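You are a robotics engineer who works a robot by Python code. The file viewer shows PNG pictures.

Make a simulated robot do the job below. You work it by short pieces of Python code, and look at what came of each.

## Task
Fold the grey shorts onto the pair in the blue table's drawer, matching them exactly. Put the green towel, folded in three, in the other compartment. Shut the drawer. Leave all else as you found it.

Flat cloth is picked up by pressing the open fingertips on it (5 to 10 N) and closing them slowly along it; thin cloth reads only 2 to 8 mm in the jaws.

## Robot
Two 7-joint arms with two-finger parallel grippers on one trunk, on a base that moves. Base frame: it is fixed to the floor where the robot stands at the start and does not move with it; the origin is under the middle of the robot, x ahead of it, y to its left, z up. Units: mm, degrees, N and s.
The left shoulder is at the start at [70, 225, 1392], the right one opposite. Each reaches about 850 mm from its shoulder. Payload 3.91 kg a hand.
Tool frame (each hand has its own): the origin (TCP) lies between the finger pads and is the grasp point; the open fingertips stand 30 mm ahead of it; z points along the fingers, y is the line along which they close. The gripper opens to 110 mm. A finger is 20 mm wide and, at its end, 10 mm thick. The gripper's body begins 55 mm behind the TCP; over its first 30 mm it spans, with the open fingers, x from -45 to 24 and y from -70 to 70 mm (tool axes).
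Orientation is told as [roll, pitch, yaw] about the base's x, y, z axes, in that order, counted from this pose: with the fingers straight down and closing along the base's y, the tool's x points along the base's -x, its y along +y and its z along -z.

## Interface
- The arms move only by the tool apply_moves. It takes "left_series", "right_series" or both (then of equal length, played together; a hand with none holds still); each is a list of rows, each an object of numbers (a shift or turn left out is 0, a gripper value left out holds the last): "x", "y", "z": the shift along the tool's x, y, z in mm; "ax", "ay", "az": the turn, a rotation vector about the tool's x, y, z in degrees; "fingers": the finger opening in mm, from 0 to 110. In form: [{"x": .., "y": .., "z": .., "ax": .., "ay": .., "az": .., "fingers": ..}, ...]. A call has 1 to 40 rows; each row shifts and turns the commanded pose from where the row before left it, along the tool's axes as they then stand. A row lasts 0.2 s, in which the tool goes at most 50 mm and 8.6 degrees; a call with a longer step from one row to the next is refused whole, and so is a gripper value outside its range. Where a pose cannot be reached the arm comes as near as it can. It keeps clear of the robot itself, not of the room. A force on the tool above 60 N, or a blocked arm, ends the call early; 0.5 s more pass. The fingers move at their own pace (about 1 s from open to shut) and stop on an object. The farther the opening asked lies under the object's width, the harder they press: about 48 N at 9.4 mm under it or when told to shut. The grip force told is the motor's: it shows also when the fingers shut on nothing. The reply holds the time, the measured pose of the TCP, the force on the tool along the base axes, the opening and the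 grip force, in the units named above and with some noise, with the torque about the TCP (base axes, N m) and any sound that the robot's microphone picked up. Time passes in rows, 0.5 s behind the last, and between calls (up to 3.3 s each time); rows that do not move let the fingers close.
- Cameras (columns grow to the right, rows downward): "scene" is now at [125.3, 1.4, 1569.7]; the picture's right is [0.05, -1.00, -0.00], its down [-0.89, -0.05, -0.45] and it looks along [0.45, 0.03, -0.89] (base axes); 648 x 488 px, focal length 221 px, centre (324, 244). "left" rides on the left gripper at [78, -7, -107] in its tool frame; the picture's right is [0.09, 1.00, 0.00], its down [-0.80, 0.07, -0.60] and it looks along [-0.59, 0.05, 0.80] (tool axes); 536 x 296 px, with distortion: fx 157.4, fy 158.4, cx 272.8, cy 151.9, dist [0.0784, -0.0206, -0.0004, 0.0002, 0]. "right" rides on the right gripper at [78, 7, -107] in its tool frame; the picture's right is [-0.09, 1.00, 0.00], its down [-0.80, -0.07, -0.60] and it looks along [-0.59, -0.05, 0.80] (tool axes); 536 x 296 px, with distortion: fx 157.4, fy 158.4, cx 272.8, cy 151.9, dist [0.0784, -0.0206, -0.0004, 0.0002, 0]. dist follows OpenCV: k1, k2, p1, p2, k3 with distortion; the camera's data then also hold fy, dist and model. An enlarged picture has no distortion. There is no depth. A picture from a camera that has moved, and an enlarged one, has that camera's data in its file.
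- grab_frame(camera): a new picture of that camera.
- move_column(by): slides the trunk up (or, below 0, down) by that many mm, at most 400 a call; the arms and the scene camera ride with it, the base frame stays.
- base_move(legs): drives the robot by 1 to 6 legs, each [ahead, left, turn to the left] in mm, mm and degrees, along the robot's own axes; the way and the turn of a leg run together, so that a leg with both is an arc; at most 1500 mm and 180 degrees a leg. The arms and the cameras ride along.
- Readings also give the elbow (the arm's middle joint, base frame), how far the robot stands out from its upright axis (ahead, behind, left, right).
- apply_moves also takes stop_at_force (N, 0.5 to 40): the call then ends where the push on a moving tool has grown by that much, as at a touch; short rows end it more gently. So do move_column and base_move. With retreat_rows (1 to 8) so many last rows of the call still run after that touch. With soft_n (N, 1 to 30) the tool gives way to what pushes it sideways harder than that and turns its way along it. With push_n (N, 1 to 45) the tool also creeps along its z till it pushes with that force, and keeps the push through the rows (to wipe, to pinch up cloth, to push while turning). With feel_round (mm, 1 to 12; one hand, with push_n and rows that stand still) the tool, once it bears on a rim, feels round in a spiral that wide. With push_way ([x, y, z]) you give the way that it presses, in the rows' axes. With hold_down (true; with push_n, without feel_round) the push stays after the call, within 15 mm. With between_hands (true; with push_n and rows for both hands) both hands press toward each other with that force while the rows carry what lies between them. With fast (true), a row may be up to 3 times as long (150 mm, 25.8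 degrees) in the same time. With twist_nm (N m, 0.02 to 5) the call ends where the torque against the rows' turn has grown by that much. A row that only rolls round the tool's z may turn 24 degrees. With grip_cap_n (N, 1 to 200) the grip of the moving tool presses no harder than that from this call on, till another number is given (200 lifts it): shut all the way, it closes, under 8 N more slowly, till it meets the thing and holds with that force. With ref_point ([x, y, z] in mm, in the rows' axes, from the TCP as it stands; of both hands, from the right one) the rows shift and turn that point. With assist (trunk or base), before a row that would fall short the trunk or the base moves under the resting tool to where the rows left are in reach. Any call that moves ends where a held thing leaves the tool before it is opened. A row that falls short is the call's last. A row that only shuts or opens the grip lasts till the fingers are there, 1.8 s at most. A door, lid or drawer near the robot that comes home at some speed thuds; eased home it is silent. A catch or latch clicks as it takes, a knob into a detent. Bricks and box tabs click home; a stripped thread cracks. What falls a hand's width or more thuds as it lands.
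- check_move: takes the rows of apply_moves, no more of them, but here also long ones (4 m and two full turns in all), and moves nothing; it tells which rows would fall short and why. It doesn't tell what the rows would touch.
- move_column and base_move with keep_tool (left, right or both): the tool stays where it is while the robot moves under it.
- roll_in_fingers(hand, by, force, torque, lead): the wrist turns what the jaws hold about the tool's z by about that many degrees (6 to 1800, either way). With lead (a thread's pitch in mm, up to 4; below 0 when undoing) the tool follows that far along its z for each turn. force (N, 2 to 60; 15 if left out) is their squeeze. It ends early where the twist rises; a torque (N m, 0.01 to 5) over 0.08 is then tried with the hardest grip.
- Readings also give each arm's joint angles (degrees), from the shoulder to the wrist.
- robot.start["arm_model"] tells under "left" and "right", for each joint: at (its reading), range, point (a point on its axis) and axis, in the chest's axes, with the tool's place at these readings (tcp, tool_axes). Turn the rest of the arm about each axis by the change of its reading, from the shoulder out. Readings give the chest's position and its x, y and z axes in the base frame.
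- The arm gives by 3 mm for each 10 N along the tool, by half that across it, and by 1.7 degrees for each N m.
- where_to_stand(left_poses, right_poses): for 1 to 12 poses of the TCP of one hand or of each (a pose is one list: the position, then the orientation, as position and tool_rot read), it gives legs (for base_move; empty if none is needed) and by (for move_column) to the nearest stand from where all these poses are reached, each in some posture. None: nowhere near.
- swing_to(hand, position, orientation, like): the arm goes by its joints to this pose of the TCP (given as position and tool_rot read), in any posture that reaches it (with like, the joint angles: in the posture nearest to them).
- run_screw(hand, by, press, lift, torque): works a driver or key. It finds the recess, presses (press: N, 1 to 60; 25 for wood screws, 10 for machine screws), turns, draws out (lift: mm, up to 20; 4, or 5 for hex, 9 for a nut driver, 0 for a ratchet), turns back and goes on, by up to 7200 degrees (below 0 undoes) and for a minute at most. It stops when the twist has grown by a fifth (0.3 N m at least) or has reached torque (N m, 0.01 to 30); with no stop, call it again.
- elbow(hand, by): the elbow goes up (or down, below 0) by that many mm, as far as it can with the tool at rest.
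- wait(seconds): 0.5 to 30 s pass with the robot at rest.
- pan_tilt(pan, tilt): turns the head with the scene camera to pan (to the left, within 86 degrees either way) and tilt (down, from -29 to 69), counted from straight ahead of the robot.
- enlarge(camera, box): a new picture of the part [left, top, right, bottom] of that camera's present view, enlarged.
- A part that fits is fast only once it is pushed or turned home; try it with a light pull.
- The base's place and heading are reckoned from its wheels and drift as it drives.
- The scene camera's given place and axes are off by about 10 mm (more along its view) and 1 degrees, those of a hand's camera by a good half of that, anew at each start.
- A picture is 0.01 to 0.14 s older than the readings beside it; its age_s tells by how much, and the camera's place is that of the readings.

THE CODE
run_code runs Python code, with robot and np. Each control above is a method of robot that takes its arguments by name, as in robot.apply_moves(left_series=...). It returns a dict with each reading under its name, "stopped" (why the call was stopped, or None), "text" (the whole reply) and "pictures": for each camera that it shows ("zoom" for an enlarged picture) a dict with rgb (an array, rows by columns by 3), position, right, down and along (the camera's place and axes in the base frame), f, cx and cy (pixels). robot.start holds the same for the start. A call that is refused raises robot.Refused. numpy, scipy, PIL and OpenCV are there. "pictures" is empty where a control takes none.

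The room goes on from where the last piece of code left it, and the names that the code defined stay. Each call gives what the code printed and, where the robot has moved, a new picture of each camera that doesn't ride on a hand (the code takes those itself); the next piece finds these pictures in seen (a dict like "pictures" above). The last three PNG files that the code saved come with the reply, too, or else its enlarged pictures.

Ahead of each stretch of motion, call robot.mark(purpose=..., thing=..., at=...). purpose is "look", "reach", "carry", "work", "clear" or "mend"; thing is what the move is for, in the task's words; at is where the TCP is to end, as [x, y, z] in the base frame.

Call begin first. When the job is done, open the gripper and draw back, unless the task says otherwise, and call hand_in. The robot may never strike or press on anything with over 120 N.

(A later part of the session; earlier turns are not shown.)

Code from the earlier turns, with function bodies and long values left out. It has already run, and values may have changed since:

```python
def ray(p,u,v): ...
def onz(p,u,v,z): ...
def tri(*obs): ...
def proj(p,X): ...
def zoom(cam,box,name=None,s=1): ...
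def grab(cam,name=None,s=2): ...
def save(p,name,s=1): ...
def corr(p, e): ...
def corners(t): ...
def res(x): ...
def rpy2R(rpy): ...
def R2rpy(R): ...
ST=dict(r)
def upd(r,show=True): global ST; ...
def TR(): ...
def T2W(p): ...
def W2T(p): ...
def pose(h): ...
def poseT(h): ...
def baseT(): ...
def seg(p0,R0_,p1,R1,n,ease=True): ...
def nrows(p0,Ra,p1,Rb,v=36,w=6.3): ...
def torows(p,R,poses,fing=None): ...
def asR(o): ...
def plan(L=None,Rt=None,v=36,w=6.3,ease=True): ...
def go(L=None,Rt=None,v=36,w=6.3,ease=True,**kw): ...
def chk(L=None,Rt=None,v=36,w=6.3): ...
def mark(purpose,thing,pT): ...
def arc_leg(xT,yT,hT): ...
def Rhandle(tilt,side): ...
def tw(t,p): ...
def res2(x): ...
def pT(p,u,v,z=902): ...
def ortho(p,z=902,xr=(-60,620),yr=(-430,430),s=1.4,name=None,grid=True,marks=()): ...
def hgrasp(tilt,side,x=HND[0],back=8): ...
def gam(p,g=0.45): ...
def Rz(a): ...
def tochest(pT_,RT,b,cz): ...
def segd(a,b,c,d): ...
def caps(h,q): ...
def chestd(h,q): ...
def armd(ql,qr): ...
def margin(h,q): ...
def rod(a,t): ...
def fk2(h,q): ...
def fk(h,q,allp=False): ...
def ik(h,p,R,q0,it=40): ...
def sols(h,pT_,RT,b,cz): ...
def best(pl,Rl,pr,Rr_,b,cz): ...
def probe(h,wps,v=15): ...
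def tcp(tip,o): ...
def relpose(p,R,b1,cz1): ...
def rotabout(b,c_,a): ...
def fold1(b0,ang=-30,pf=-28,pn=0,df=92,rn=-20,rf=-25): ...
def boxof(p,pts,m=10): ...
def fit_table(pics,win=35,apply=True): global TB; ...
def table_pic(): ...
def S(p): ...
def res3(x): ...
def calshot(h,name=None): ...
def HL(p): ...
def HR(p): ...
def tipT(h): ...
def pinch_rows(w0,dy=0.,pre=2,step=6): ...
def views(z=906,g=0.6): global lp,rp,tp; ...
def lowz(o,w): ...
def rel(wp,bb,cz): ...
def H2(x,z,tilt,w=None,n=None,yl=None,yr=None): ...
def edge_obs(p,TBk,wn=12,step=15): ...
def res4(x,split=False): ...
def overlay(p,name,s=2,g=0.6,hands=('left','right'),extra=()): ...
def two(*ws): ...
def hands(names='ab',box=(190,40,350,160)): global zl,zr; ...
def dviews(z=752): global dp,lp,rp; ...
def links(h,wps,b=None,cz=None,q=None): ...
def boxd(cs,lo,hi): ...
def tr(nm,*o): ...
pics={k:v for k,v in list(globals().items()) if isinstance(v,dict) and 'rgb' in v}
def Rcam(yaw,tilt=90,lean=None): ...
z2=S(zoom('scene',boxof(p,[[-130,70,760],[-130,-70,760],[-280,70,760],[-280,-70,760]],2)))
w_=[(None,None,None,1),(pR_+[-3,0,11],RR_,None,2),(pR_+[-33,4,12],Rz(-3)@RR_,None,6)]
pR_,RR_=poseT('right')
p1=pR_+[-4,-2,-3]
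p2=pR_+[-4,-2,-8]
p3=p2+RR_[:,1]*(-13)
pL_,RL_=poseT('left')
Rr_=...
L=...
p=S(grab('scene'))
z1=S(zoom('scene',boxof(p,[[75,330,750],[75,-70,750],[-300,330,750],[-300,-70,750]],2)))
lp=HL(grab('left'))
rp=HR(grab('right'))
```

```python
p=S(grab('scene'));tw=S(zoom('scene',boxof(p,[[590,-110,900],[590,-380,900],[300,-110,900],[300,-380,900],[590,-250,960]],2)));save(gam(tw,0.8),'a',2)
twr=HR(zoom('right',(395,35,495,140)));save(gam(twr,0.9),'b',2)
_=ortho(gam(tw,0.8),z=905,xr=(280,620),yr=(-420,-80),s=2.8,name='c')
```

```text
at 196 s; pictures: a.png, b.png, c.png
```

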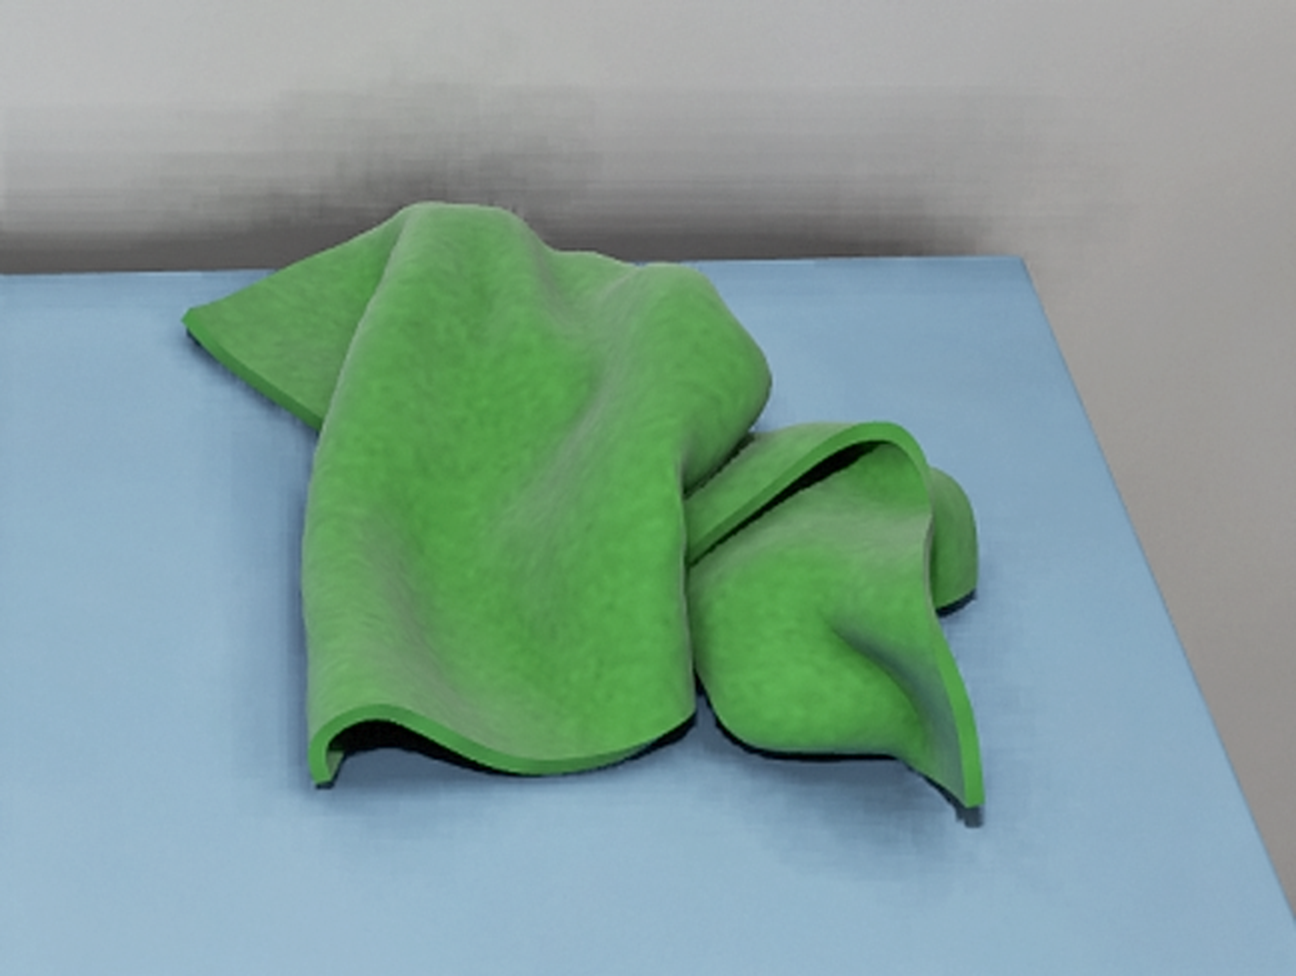

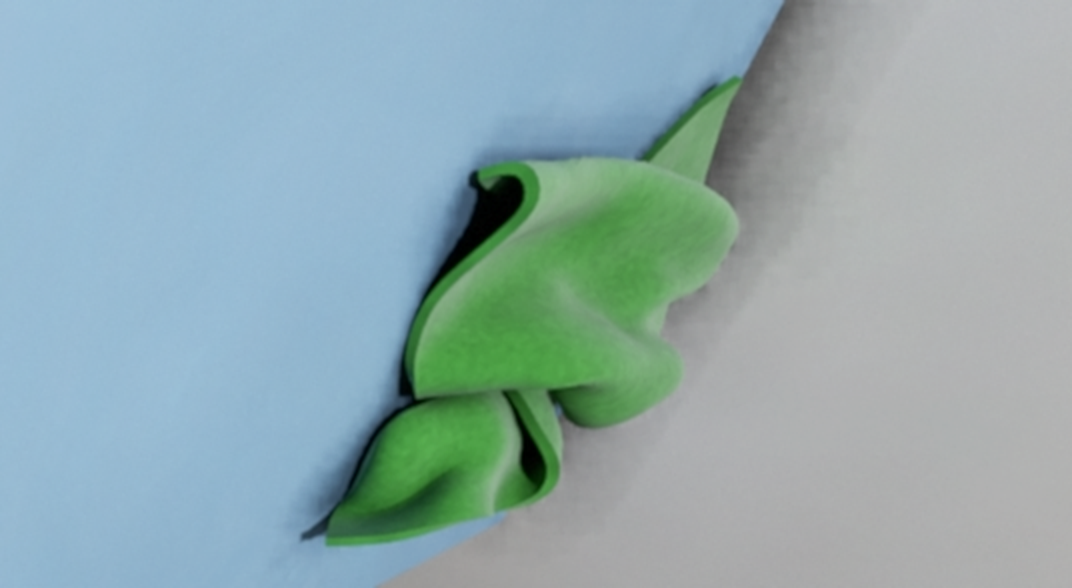

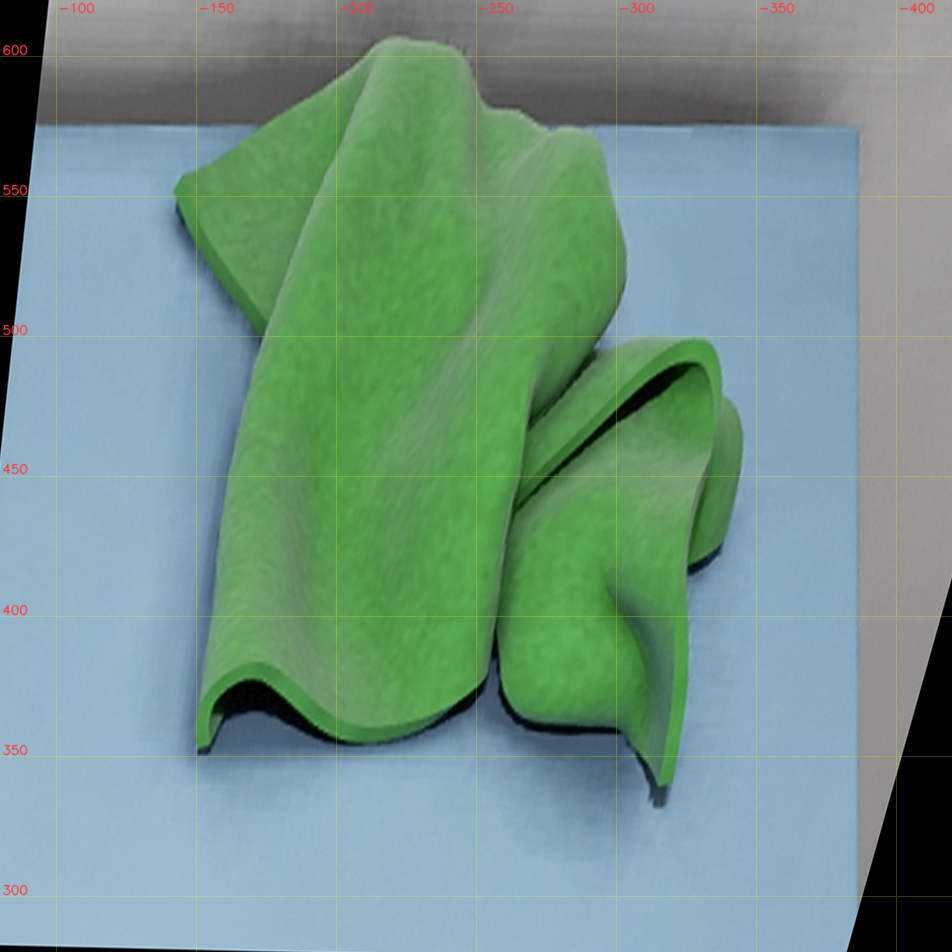

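```python
save(gam(pics['w2'],0.8),'a',2);save(gam(pics['a'],0.8),'b',2);save(gam(pics['tz'],0.8),'c',2)
for k in('w2','a','tz','b2','l4'): print(k,W2T(pics[k]['position']).round())
```

```text
w2 [   8.  524. 1599.]
a [ 107.  641. 1570.]
tz [-119.   45. 1600.]
b2 [-533.  -15. 1580.]
l4 [ 200.  -68. 1075.]
at 196 s; pictures: a.png, b.png, c.png
```

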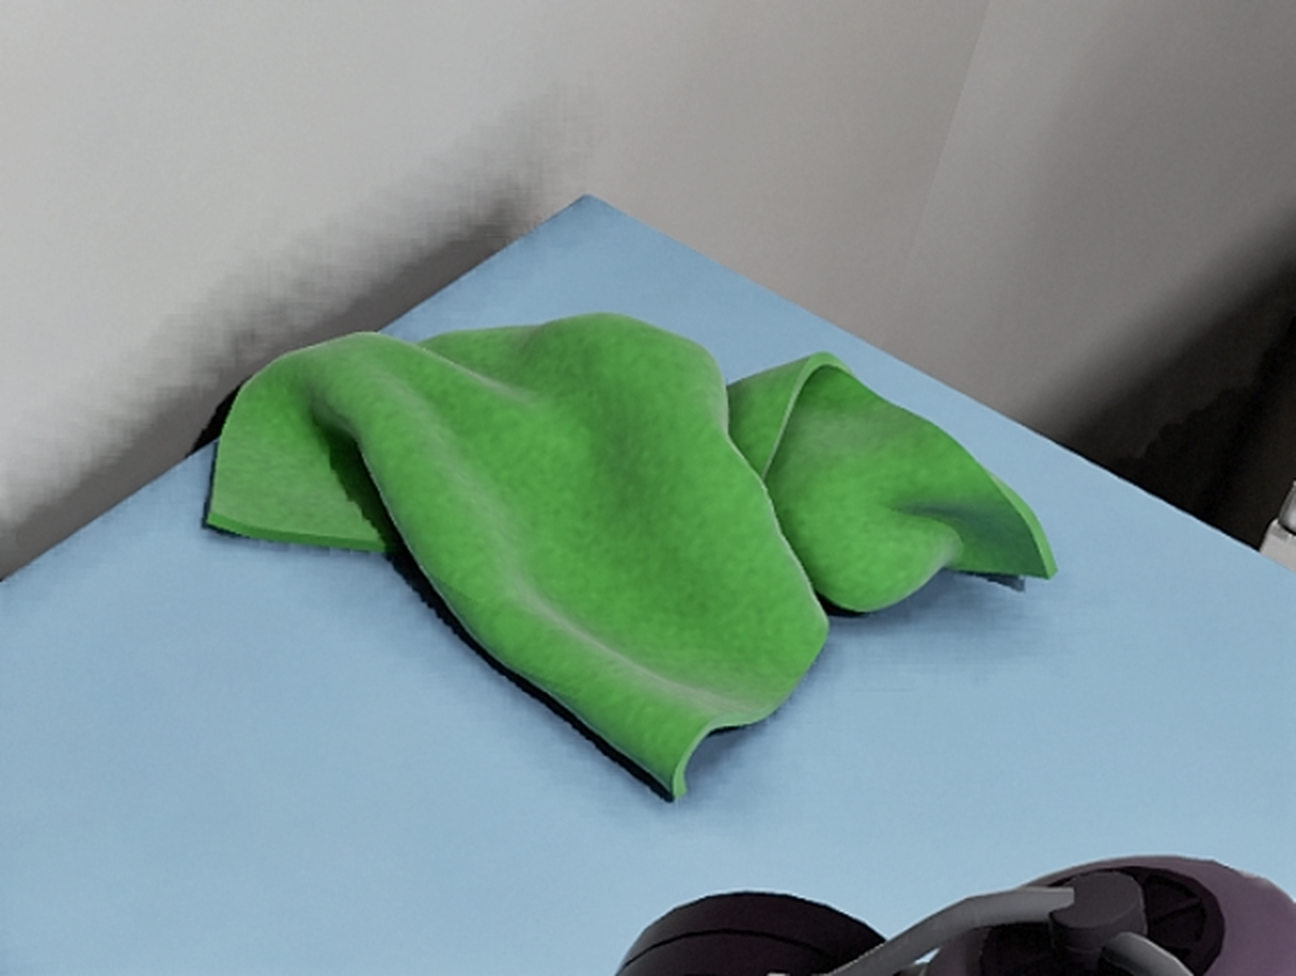

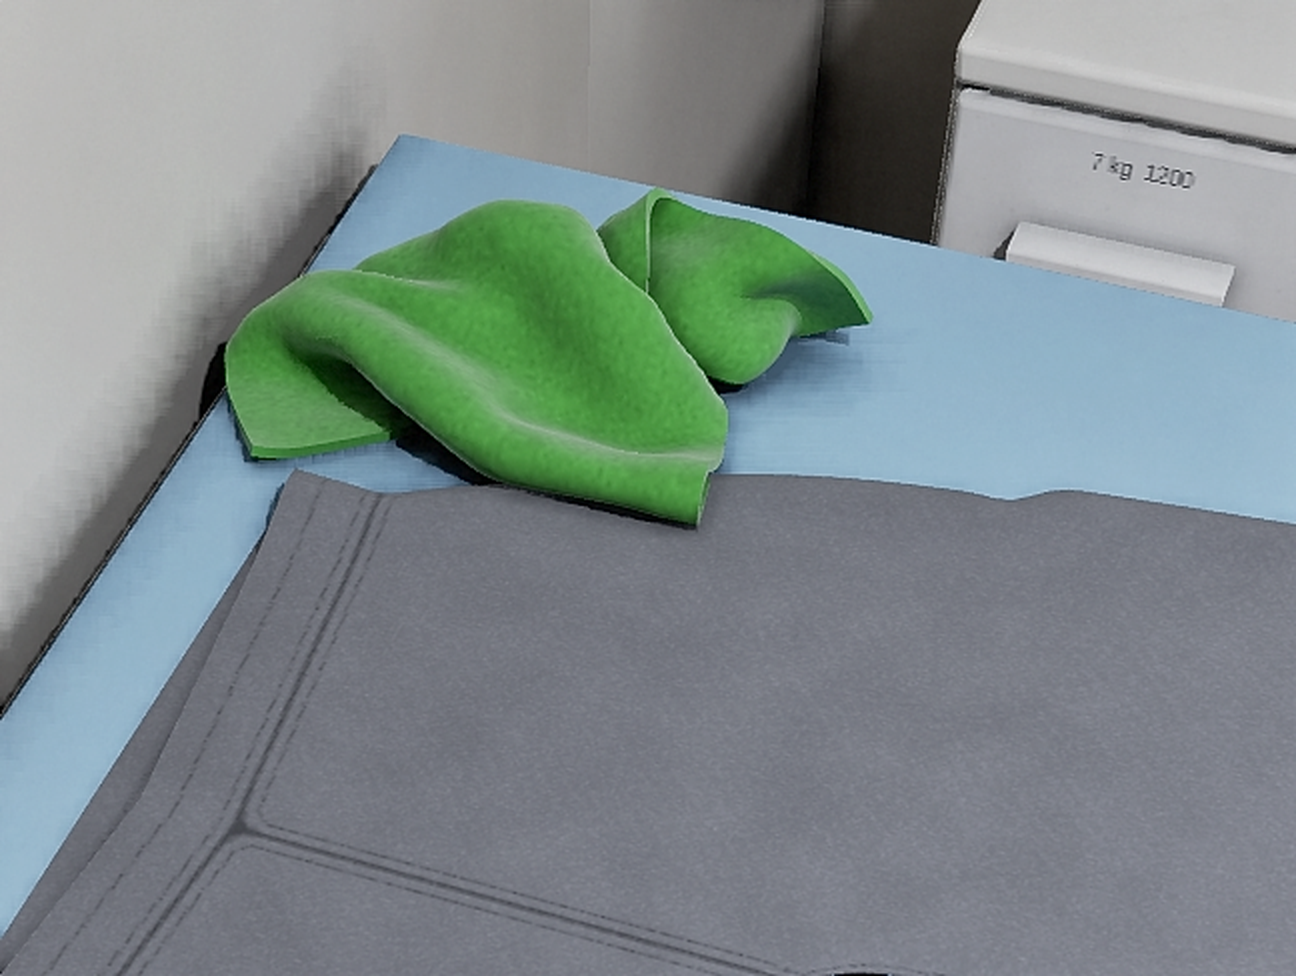

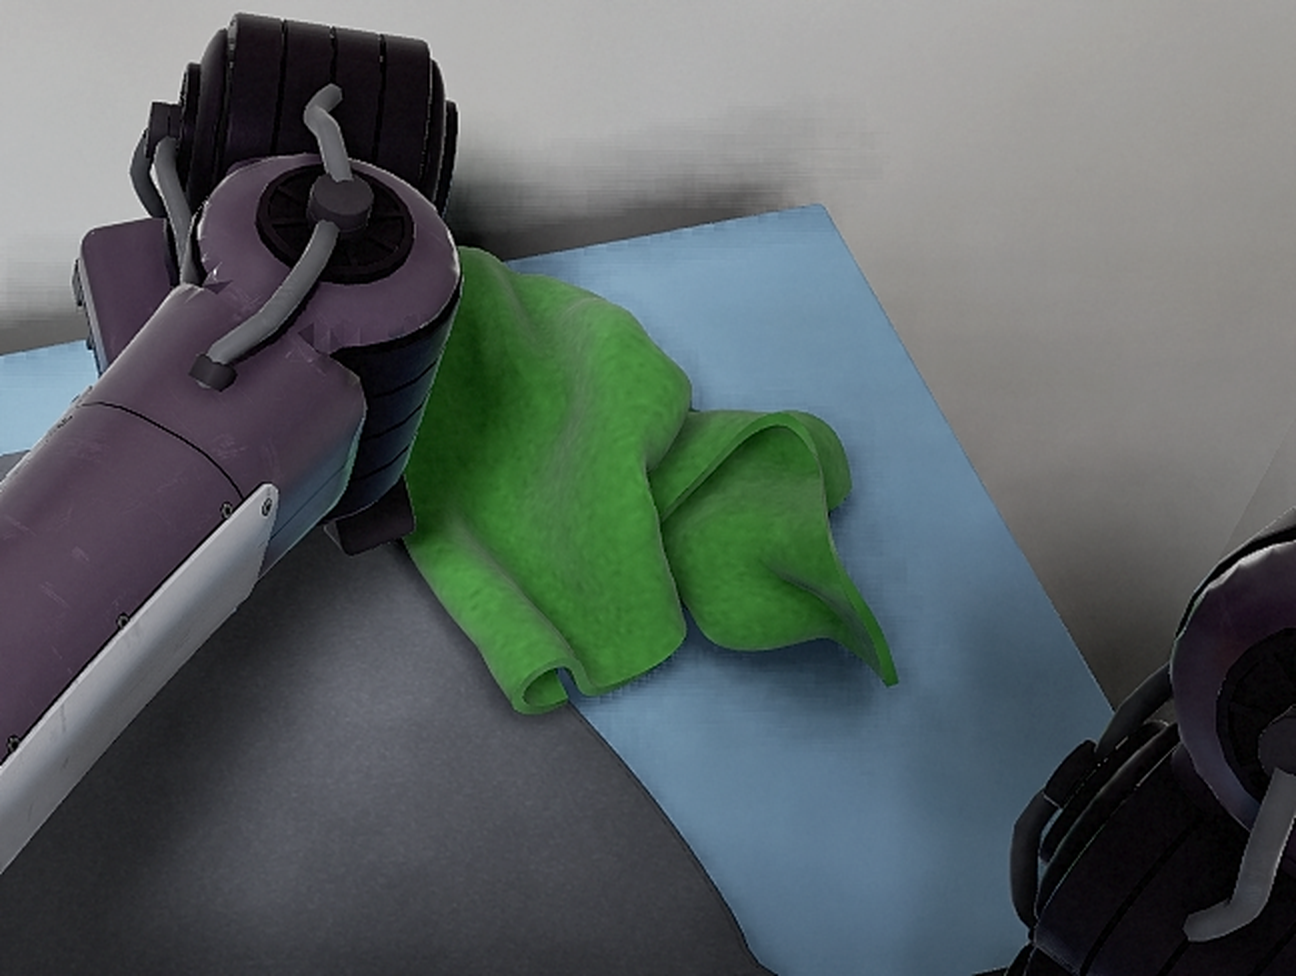

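```python
C2=tr('C2',(tw,975,805),(twr,330,540))
tr('C3',(tw,322,780),(twr,482,178))
tr('C1',(tw,187,320),(twr,738,78))
tr('loop',(tw,885,430),(twr,552,475))
tr('arch',(tw,380,712),(twr,532,185))
def test(h,wps,b,cz,q=None):
    for wp,(q_,e,cs) in zip(wps,links(h,wps,b,cz,q)):
        print('  ',h,(wp[0]+wp[1][:,2]*30).round(),q_.round(),'e',round(e,1),'m',round(margin(h,q_)),'chest',round(chestd(h,q_)))
for b_ in([-385,-200,0],[-400,-200,0],[-430,-200,0]):
    print(b_)
    test('right',[tcp([200,-316,1000],Rcam(130,58)),tcp([310,-316,970],Rcam(180,55)),tcp([355,-316,910],Rcam(180,55)),tcp([250,-300,1100],Rcam(220,55)),tcp([100,-280,1300],Rcam(270,30)),tcp([20,-330,1340],Rcam(270,30)),tcp([250,-330,1080],Rcam(270,60)),tcp([150,-330,925],Rcam(270,45)),tcp([-5,-330,903],Rcam(270,5))],np.array(b_,float),1405)
```

```text
C2 [ 316.2 -301.7  926.2] [2.4, 2.4]
C3 [ 343.1 -148.   914.1] [0.6, 0.6]
C1 [ 530.6 -136.7  919.1] [1.3, 1.3]
loop [ 415.9 -287.3  962.1] [4.8, 4.8]
arch [ 346.7 -154.3  930.9] [5.7, 5.7]
[-385, -200, 0]
   right [ 200. -316. 1000.] [ 20.  19. -29.  95. -37. -72. 118.] e 0.1 m 42 chest 111
   right [ 310. -316.  970.] [ 48.  21. -56.  64. -35. -49.  83.] e 0.1 m 44 chest 164
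   right [ 355. -316.  910.] [ 54.   7. -61.  33. -24. -34.  73.] e 0.1 m 30 chest 140
   right [ 250. -300. 1100.] [ 56.  26. -52.  86. -74. -56.  80.] e 0.0 m 10 chest 194
   right [ 100. -280. 1300.] [ 136.   21. -113.  137.  -80.  -29.  116.] e 0.1 m 4 chest 51
   right [  20. -330. 1340.] [ 155.   38. -105.  140.  -80.  -10.  118.] e 101.2 m 4 chest 40
   right [ 250. -330. 1080.] [ 106.   25. -126.   89.  -47.  -12.   64.] e 0.2 m 21 chest 215
   right [ 150. -330.  925.] [  87.   23. -142.   99.  -17.  -52.   62.] e 0.0 m 5 chest 179
   right [  -5. -330.  903.] [  52.    7. -143.   84.  -52. -111.  112.] e 20.3 m 4 chest 70
[-400, -200, 0]
   right [ 200. -316. 1000.] [ 22.  18. -29.  92. -36. -71. 117.] e 0.0 m 41 chest 114
   right [ 310. -316.  970.] [ 50.  18. -56.  59. -34. -47.  82.] e 0.1 m 41 chest 162
   right [ 355. -316.  910.] [ 57.   1. -60.  20. -23. -29.  70.] e 0.0 m 18 chest 136
   right [ 250. -300. 1100.] [ 61.  26. -58.  83. -71. -52.  81.] e 0.0 m 13 chest 202
   right [ 100. -280. 1300.] [ 133.   24. -112.  134.  -80.  -31.  111.] e 0.1 m 4 chest 69
   right [  20. -330. 1340.] [ 152.   38. -107.  140.  -80.  -13.  115.] e 83.3 m 4 chest 39
   right [ 250. -330. 1080.] [ 104.   24. -125.   85.  -48.  -11.   62.] e 0.1 m 22 chest 213
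   right [ 150. -330.  925.] [  87.   23. -141.   96.  -17.  -49.   60.] e 0.0 m 6 chest 188
   right [  -5. -330.  903.] [  52.    7. -143.   82.  -55. -111.  115.] e 15.4 m 4 chest 75
[-430, -200, 0]
   right [ 200. -316. 1000.] [ 27.  17. -30.  85. -35. -69. 115.] e 0.0 m 40 chest 116
   right [ 310. -316.  970.] [ 54.  13. -57.  47. -33. -42.  78.] e 0.2 m 36 chest 158
   right [ 355. -316.  910.] [ 60.  -8. -19.   7.  -1. -29.  21.] e 41.0 m 5 chest 135
   right [ 250. -300. 1100.] [ 38.   9. -23.  80. -46. -76.  27.] e 0.1 m 32 chest 114
   right [ 100. -280. 1300.] [  24.   -7.  -13.  129.  -72. -104.  -12.] e 0.0 m 11 chest 15
   right [  20. -330. 1340.] [  12.  -19.   -7.  140.  -59. -111.  -43.] e 60.0 m 4 chest -26
   right [ 250. -330. 1080.] [ 40.  10. -18.  74. -56. -75. -18.] e 0.0 m 28 chest 121
   right [ 150. -330.  925.] [ 26.  36. -63.  92.   4. -52. -24.] e 0.1 m 52 chest 139
   right [  -5. -330.  903.] [  6.  25. -87.  73.  80.  -7. -47.] e 0.1 m 4 chest 103
at 196 s; pictures: none, as the robot has not moved
```

```python
print({k:ST[k] for k in ST if 'trunk' in k})
leg=arc_leg(-392,-195,0);print(leg)
mark('reach','green towel',[110,-435,1027])
upd(robot.base_move(legs=[leg]))
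tp=table_pic();fit_table([tp])
p=S(grab('scene'));tw2=S(zoom('scene',boxof(p,[[590,-110,900],[590,-380,900],[300,-110,900],[300,-380,900],[590,-250,960]],2)));save(gam(tw2,0.8),'a',2)
lp=HL(grab('left'));rp=HR(grab('right'));save(np.vstack([gam(lp,0.8)['rgb'],gam(rp,0.8)['rgb']]),'c',2)
```

```text
{'trunk travel left (down, up)': [-900.0, 40.0]}
[209.05666924125467, -314.1822707620408, -0.25431815262706436]
t 199.4 stopped: None | base [757.7, -734.4, 71.2] chest z 1404.5 out [530.0, 260.0, 320.0, 340.0]
   left T [  97.2   23.9 1024.8] rpy [-27.9, 0.0, 160.7] F [-1.8, -0.6, -1.2] w 50.5 g 0.0 q [-5.7, 5.7, 4.3, 114.5, -39.7, -78.3, 128.2]
   right T [  82.4 -436.7 1026.3] rpy [28.1, 0.2, -19.1] F [1.4, 0.8, 0.1] w 50.0 g 0.0 q [-7.7, 2.5, 10.1, 116.5, -42.3, -78.1, 125.3]
fit [ 0.98 -0.97 -0.04] {'F': (63, -1.3), 'B': (66, -1.0), 'L': (50, 1.4), 'R': (55, 1.1)}
fit [0.04 0.01 0.  ] {'F': (65, -1.5), 'B': (66, -1.0), 'L': (51, 1.5), 'R': (55, 1.0)}
base [-391.71 -190.13   -0.41]
at 199 s; pictures: scene, a.png, c.png
```

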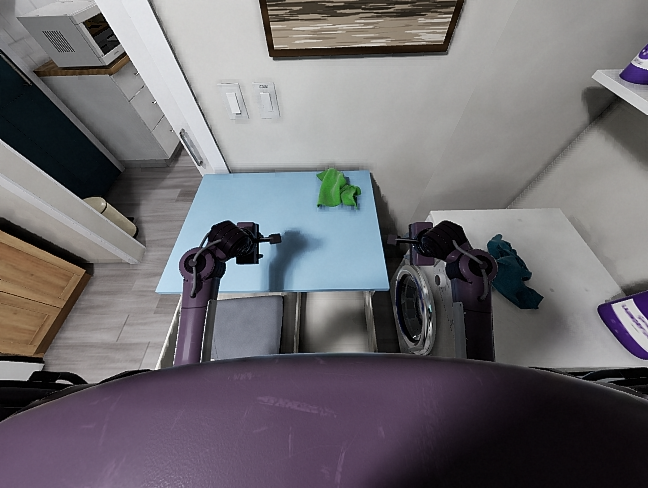

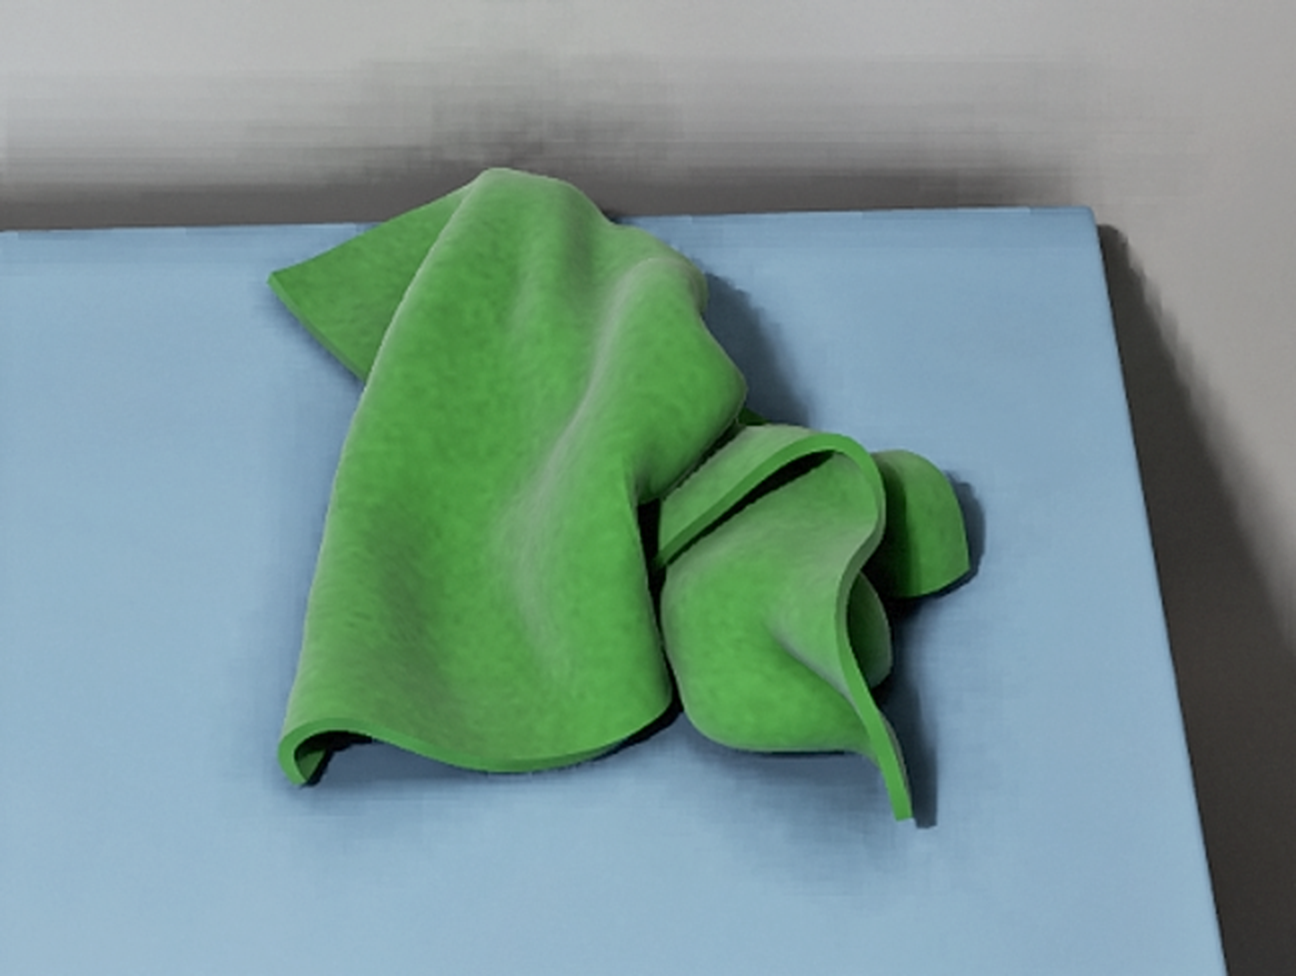

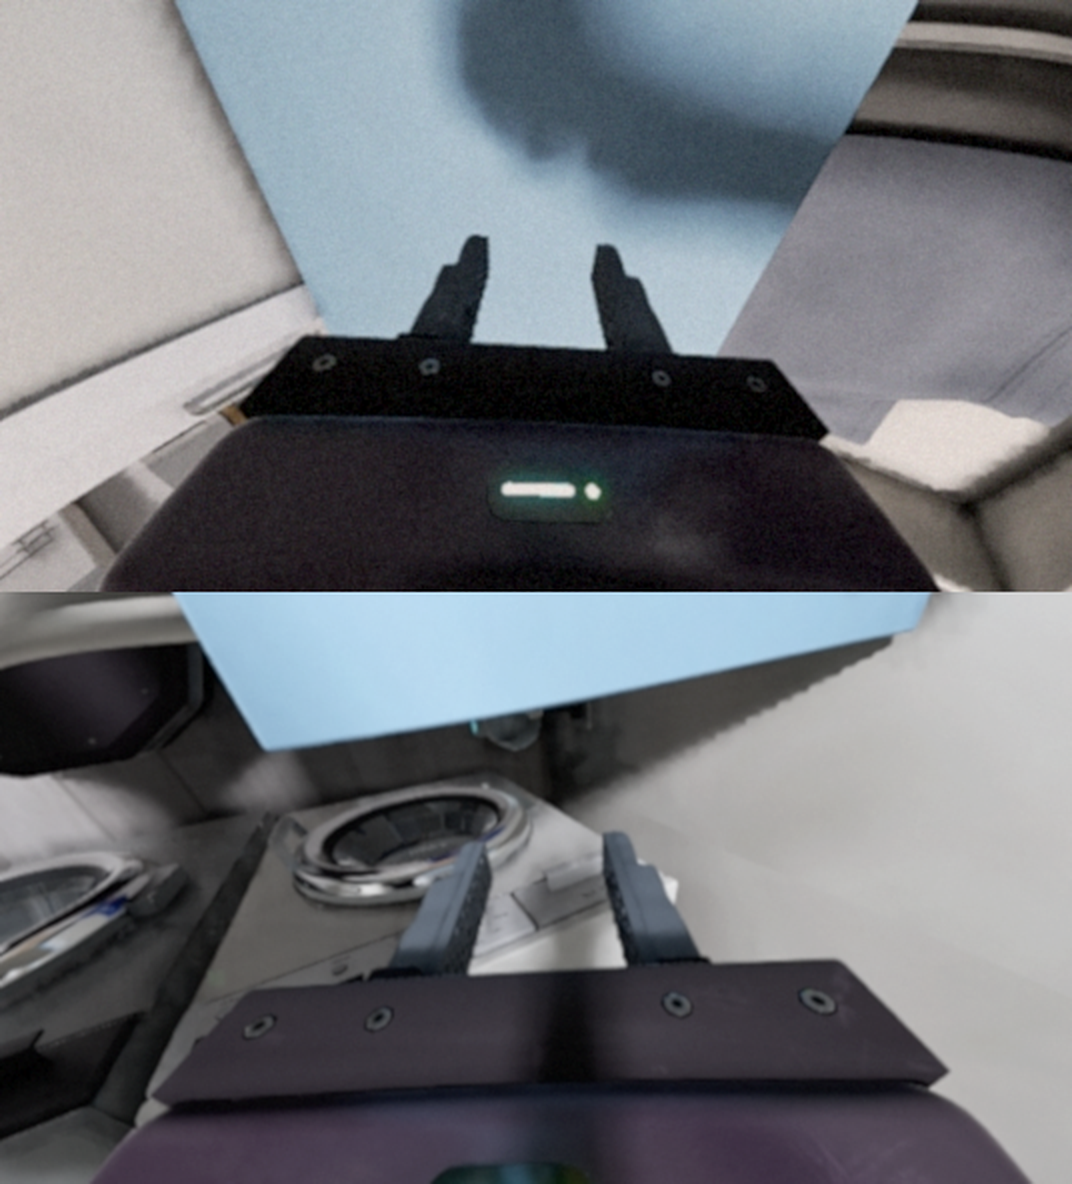

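```python
C2=tr('C2',(tw,975,805),(tw2,903,819))
tr('C3',(tw,322,780),(tw2,303,780))
tr('C1',(tw,187,320),(tw2,270,278))
tr('loop',(tw,885,430),(tw2,835,441))
tr('fold',(tw,690,560),(tw2,657,563))
tr('C4?',(tw,975,590),(tw2,968,569))
tr('dimple',(tw,830,628),(tw2,772,630))
tr('blob low',(tw,900,757),(tw2,868,753))
# standing edge: epipolar match
e1=np.array([(975,805),(972,760),(965,710),(950,665),(935,620),(928,580),(928,540),(928,500),(918,460),(900,435)])
e2=np.array([(903,819),(897,785),(882,745),(862,700),(846,660),(842,620),(848,580),(868,545),(879,510),(875,475),(855,448),(835,441)])
ee=np.vstack([np.linspace(a_,b_,20) for a_,b_ in zip(e2[:-1],e2[1:])])
for u,v in e1:
    c_=[tri((tw,u/2,v/2),(tw2,a_/2,b_/2)) for a_,b_ in ee];k=np.argmin([x[1][0] for x in c_]);print((u,v),ee[k].round(),W2T(c_[k][0]).round(1),c_[k][1])
```

```text
C2 [ 327.1 -308.8  916.2] [0.5, 0.5]
C3 [ 358.1 -152.2  901.8] [0.5, 0.5]
C1 [ 552.3 -141.6  905.6] [0.2, 0.2]
loop [ 425.9 -295.6  954.4] [0.5, 0.5]
fold [ 405.8 -248.4  931.3] [0.4, 0.4]
C4? [ 428.3 -337.2  903.6] [0.1, 0.1]
dimple [ 377.9 -277.7  932.3] [0.7, 0.7]
blob low [ 365.1 -304.3  900. ] [0.8, 0.8]
(np.int64(975), np.int64(805)) [902. 815.] [ 328.1 -309.   915.8] [0.1, 0.1]
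(np.int64(972), np.int64(760)) [893. 774.] [ 333.7 -306.1  925.4] [0.0, 0.0]
(np.int64(965), np.int64(710)) [876. 731.] [ 337.3 -300.8  937.9] [0.0, 0.0]
(np.int64(950), np.int64(665)) [858. 689.] [ 344.5 -296.1  945.8] [0.1, 0.1]
(np.int64(935), np.int64(620)) [844. 643.] [ 355.6 -293.1  950.8] [0.1, 0.1]
(np.int64(928), np.int64(580)) [845. 601.] [ 369.3 -294.2  952. ] [0.1, 0.1]
(np.int64(928), np.int64(540)) [865. 551.] [ 393.3 -301.9  945.9] [0.0, 0.0]
(np.int64(928), np.int64(500)) [878. 504.] [ 412.8 -307.2  943.4] [0.0, 0.0]
(np.int64(918), np.int64(460)) [868. 465.] [ 421.4 -304.6  949.2] [0.1, 0.1]
(np.int64(900), np.int64(435)) [844. 444.] [ 422.3 -297.9  956. ] [0.0, 0.0]
at 199 s; pictures: none, as the robot has not moved
```

```python
oC=Rcam(180,48)
tipC=np.array([355,-302,914.]);pre=tipC-oC[:,2]*62
Rr_=[tcp(pre,oC)+(38,)]
chk(None,Rr_+[tcp(tipC,oC)])
test('right',Rr_+[tcp(tipC,oC)],baseT(),1404.5)
mark('reach','green towel (corner)',tcp(tipC,oC)[0])
go(None,Rr_)
rp=HR(grab('right'));zr=HR(zoom('right',(190,40,350,170)));save(gam(zr,0.8),'a',2)
overlay(zr,'b',2,0.8,hands=('right',),extra=[[[327.1,-308.8,916.2],[333.7,-306.1,925.4],[337.3,-300.8,937.9],[344.5,-296.1,945.8],[355.6,-293.1,950.8]],[[327.1,-308.8,916.2],[365,-304,900]],[tipC+[0,19,0],tipC-[0,19,0]]])
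```

```text
17 rows: every row is in reach
   right [ 314. -302.  960.] [ 48.  22. -65.  64. -21. -45.  82.] e 0.1 m 45 chest 167
   right [ 355. -302.  914.] [ 52.   9. -68.  38. -16. -32.  76.] e 0.0 m 32 chest 140
t 203.0 stopped: None | base [757.7, -734.4, 71.2] chest z 1404.5 out [710.0, 260.0, 320.0, 400.0]
   left T [  97.1   25.8 1024.9] rpy [-27.9, 0.1, 160.7] F [-1.3, -0.6, -1.3] w 50.5 g 0.0 q [-5.9, 5.7, 4.4, 114.8, -39.7, -78.3, 128.2]
   right T [ 293.1 -301.8  982.5] rpy [-0.2, -42.1, 71.9] F [2.5, -0.3, -0.5] w 38.0 g 0.2 q [45.3, 22.0, -61.4, 67.3, -19.4, -47.3, 76.9]
   >> right joints allow a turn about the tool's z of: [150.0, -330.0]
at 203 s; pictures: scene, a.png, b.png
```

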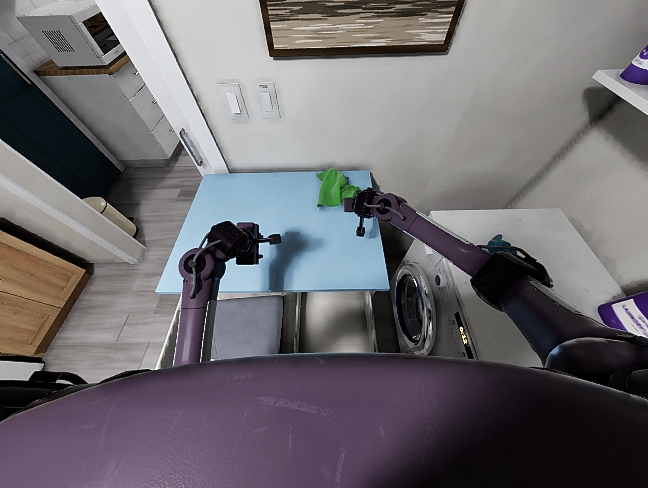

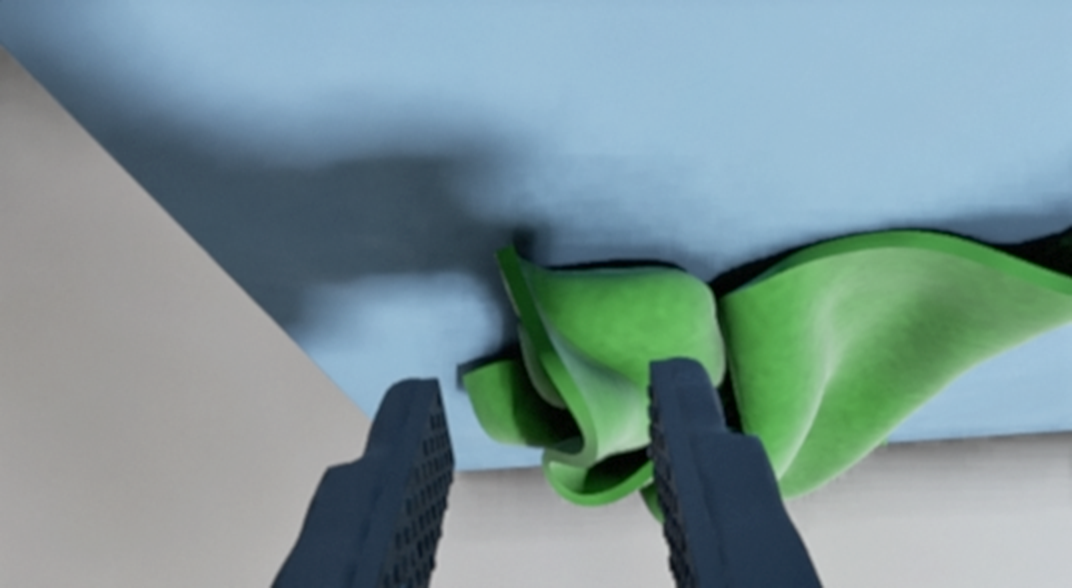

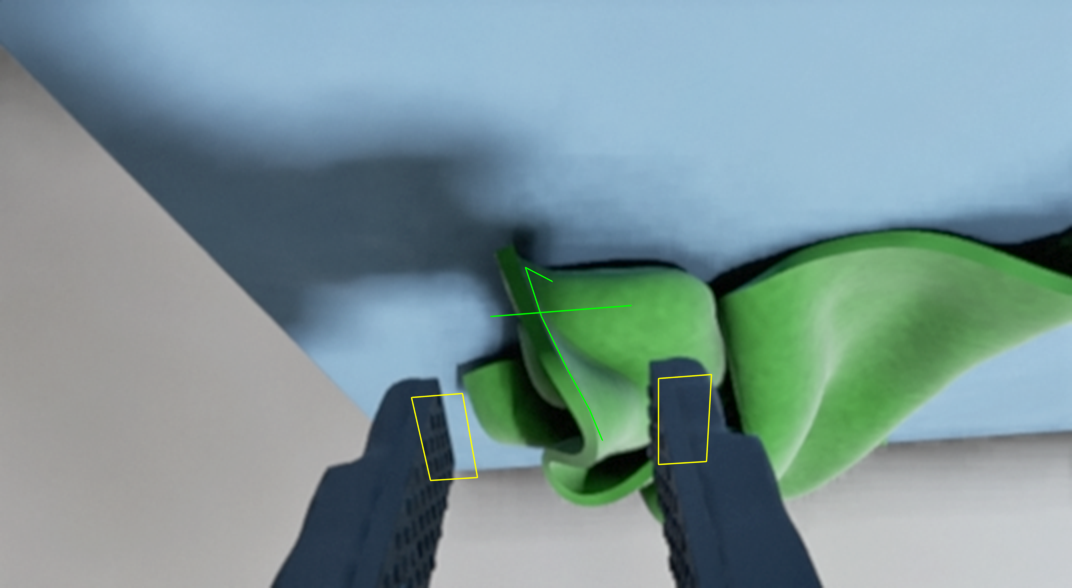

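```python
go(None,[tcp(tipC+[0,-1,0],oC)+(None,4),(None,None,0,4)])
zr=HR(zoom('right',(190,40,350,170)));save(gam(zr,0.8),'a',2)
for yaw,tl,P in((270,35,[200,-260,1290]),(240,35,[200,-260,1290]),(270,25,[200,-260,1290]),(270,35,[230,-260,1300]),(270,45,[200,-260,1290]),(270,30,[180,-260,1330])):
    W=[tcp([335,-298,1000],Rcam(190,48)),tcp([275,-280,1150],Rcam((190+yaw)/2,(48+tl)/2)),tcp(P,Rcam(yaw,tl))]
    print(yaw,tl,P);chk(None,W);test('right',W[-1:],baseT(),1404.5,links('right',W[:2])[-1][0])
```

```text
t 206.3 stopped: None | base [757.7, -734.4, 71.2] chest z 1404.5 out [750.0, 260.0, 320.0, 340.0]
   left T [  97.5   26.1 1024.7] rpy [-27.9, 0.1, 160.7] F [-1.3, -0.5, -1.2] w 50.5 g 0.0 q [-5.9, 5.7, 4.4, 114.8, -39.7, -78.3, 128.2]
   right T [ 334.9 -302.8  937.3] rpy [0.2, -42.0, 71.3] F [1.7, 2.1, -0.3] w 2.9 g 48.0 q [50.0, 11.3, -64.9, 43.1, -14.6, -34.9, 73.4]
   >> right joints allow a turn about the tool's z of: [150.0, -320.0]
270 35 [200, -260, 1290]
17 rows: every row is in reach
   right [ 200. -260. 1290.] [107.  30. -93. 111. -80. -39.  79.] e 0.2 m 4 chest 167
240 35 [200, -260, 1290]
13 rows: every row is in reach
   right [ 200. -260. 1290.] [  34.  -10.   -9.  111.  -80. -102.   25.] e 0.0 m 4 chest 52
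270 25 [200, -260, 1290]
17 rows: every row is in reach
   right [ 200. -260. 1290.] [ 44.  16. -31. 116. -80. -87.  25.] e 0.0 m 4 chest 146
270 35 [230, -260, 1300]
17 rows: every row is in reach
   right [ 230. -260. 1300.] [100.  30. -85. 104. -80. -41.  69.] e 0.1 m 4 chest 189
270 45 [200, -260, 1290]
17 rows: every row is in reach
   right [ 200. -260. 1290.] [111.  28. -94. 105. -80. -24.  75.] e 0.1 m 4 chest 175
270 30 [180, -260, 1330]
17 rows: every row is in reach
   right [ 180. -260. 1330.] [ 119.   29. -100.  118.  -80.  -35.   88.] e 0.1 m 4 chest 137
at 206 s; pictures: scene, a.png
```

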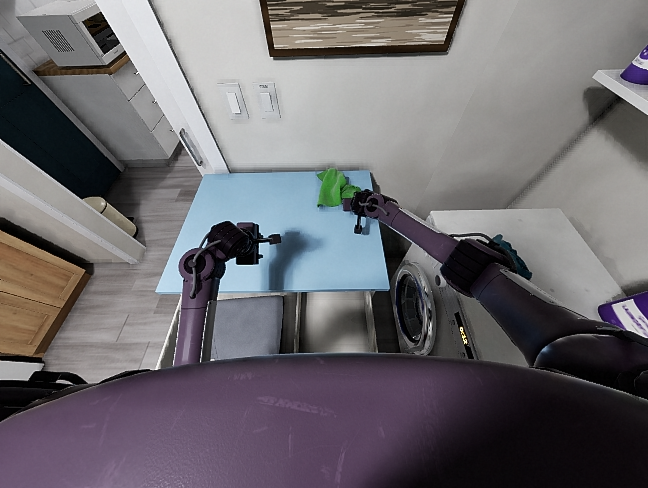

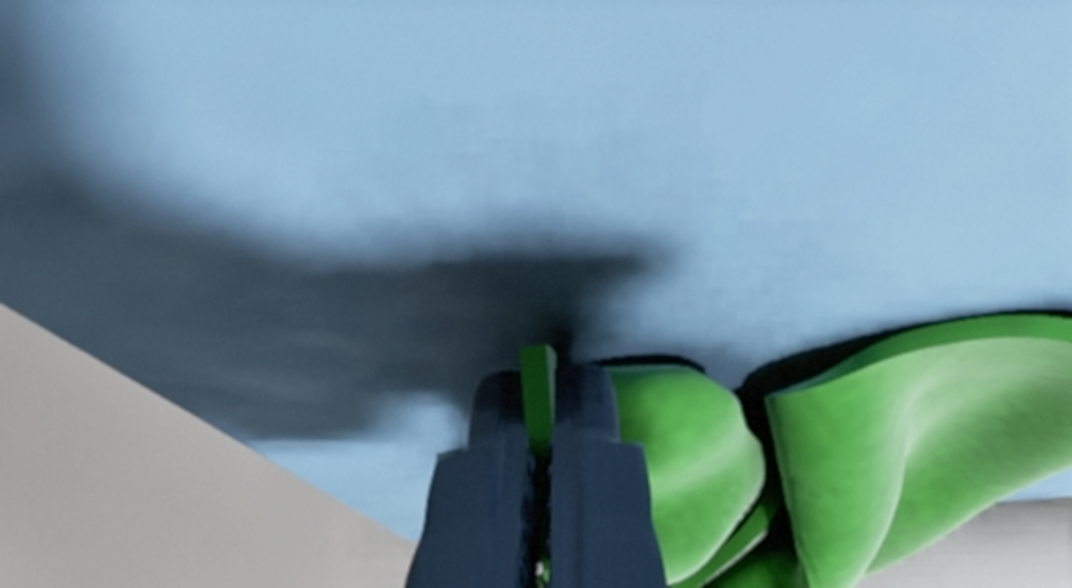

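```python
res=[]
for yaw in(230,250,270):
  for tl in(15,30,45):
    for ln in(0,25,50):
      for P in([200,-250,1290],[240,-250,1290]):
        o=Rcam(yaw,tl,ln)
        W=[tcp([335,-298,1000],Rcam(190,48,5)),tcp([285,-280,1150],Rcam((190+yaw)/2,(48+tl)/2,ln/2)),tcp(P,o)]
        q,e,cs=links('right',W)[-1]
        res.append((round(min(margin('right',q),chestd('right',q)/3)) if e<1 else -1,yaw,tl,ln,P,q.round().tolist()))
for r_ in sorted(res,reverse=True)[:14]: print(r_)
```

```text
(39, 270, 15, 50, [240, -250, 1290], [63.0, 56.0, -62.0, 105.0, -24.0, 0.0, 36.0])
(39, 250, 15, 50, [240, -250, 1290], [57.0, 54.0, -55.0, 105.0, -28.0, -1.0, 54.0])
(39, 230, 15, 50, [240, -250, 1290], [52.0, 51.0, -47.0, 105.0, -32.0, -2.0, 71.0])
(34, 270, 30, 50, [200, -250, 1290], [66.0, 53.0, -53.0, 110.0, -50.0, -7.0, 45.0])
(33, 270, 30, 50, [240, -250, 1290], [69.0, 48.0, -55.0, 100.0, -51.0, -5.0, 40.0])
(32, 270, 30, 25, [240, -250, 1290], [73.0, 45.0, -62.0, 110.0, -52.0, -35.0, 41.0])
(31, 270, 15, 0, [240, -250, 1290], [83.0, 37.0, -84.0, 113.0, -41.0, -72.0, 34.0])
(30, 270, 15, 50, [200, -250, 1290], [60.0, 61.0, -62.0, 114.0, -22.0, -3.0, 39.0])
(30, 250, 15, 50, [200, -250, 1290], [54.0, 59.0, -54.0, 114.0, -25.0, -4.0, 56.0])
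(30, 250, 15, 0, [240, -250, 1290], [78.0, 38.0, -81.0, 114.0, -33.0, -74.0, 45.0])
(30, 230, 15, 50, [200, -250, 1290], [48.0, 57.0, -46.0, 114.0, -30.0, -5.0, 74.0])
(30, 230, 15, 0, [240, -250, 1290], [74.0, 38.0, -78.0, 114.0, -25.0, -74.0, 55.0])
(29, 250, 30, 50, [240, -250, 1290], [64.0, 45.0, -48.0, 99.0, -55.0, -7.0, 58.0])
(29, 250, 30, 50, [200, -250, 1290], [61.0, 50.0, -46.0, 109.0, -55.0, -9.0, 63.0])
at 206 s; pictures: none, as the robot has not moved
```

```python
oH=Rcam(265,32,20)
W=[tcp([338,-298,990],Rcam(188,48,3))+(None,4),tcp([288,-278,1140],Rcam(225,40,11))+(None,6),tcp([225,-255,1290],oH)+(None,7)]
chk(None,W)
mark('carry','green towel (lift to open it out)',W[-1][0])
go(None,W,ease=False)
def towel_views(pts,g=0.8):
    global sp,tw3,lp,rp
    sp=S(grab('scene'));tw3=S(zoom('scene',boxof(sp,pts,8)));save(gam(tw3,g),'a',2)
    lp=HL(grab('left'));rp=HR(grab('right'));save(np.vstack([gam(lp,g)['rgb'],gam(rp,g)['rgb']]),'c',2)
    print('tips',tipT('left').round(1),tipT('right').round(1))
towel_views([[225,-120,1290],[225,-380,1290],[450,-100,900],[120,-100,900],[120,-380,900]])
```

```text
17 rows: every row is in reach
t 210.7 stopped: None | base [757.7, -734.4, 71.2] chest z 1404.2 out [620.0, 260.0, 320.0, 490.0]
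   left T [  97.3   25.5 1024.9] rpy [-27.9, 0.1, 160.7] F [-0.8, -1.0, -1.2] w 50.5 g 0.0 q [-5.8, 5.6, 4.4, 114.7, -39.8, -78.3, 128.2]
   right T [ 200.6 -263.4 1305.9] rpy [-55.2, -21.1, 167.5] F [0.2, 0.0, -0.1] w 2.9 g 48.3 q [73.4, 42.0, -58.6, 113.4, -64.2, -41.8, 52.5]
   >> right joints allow a turn about the tool's z of: [150.0, -240.0]
tips [111.4  25.2 998.4] [ 224.4 -254.7 1289.9]
at 212 s; pictures: scene, a.png, c.png
```

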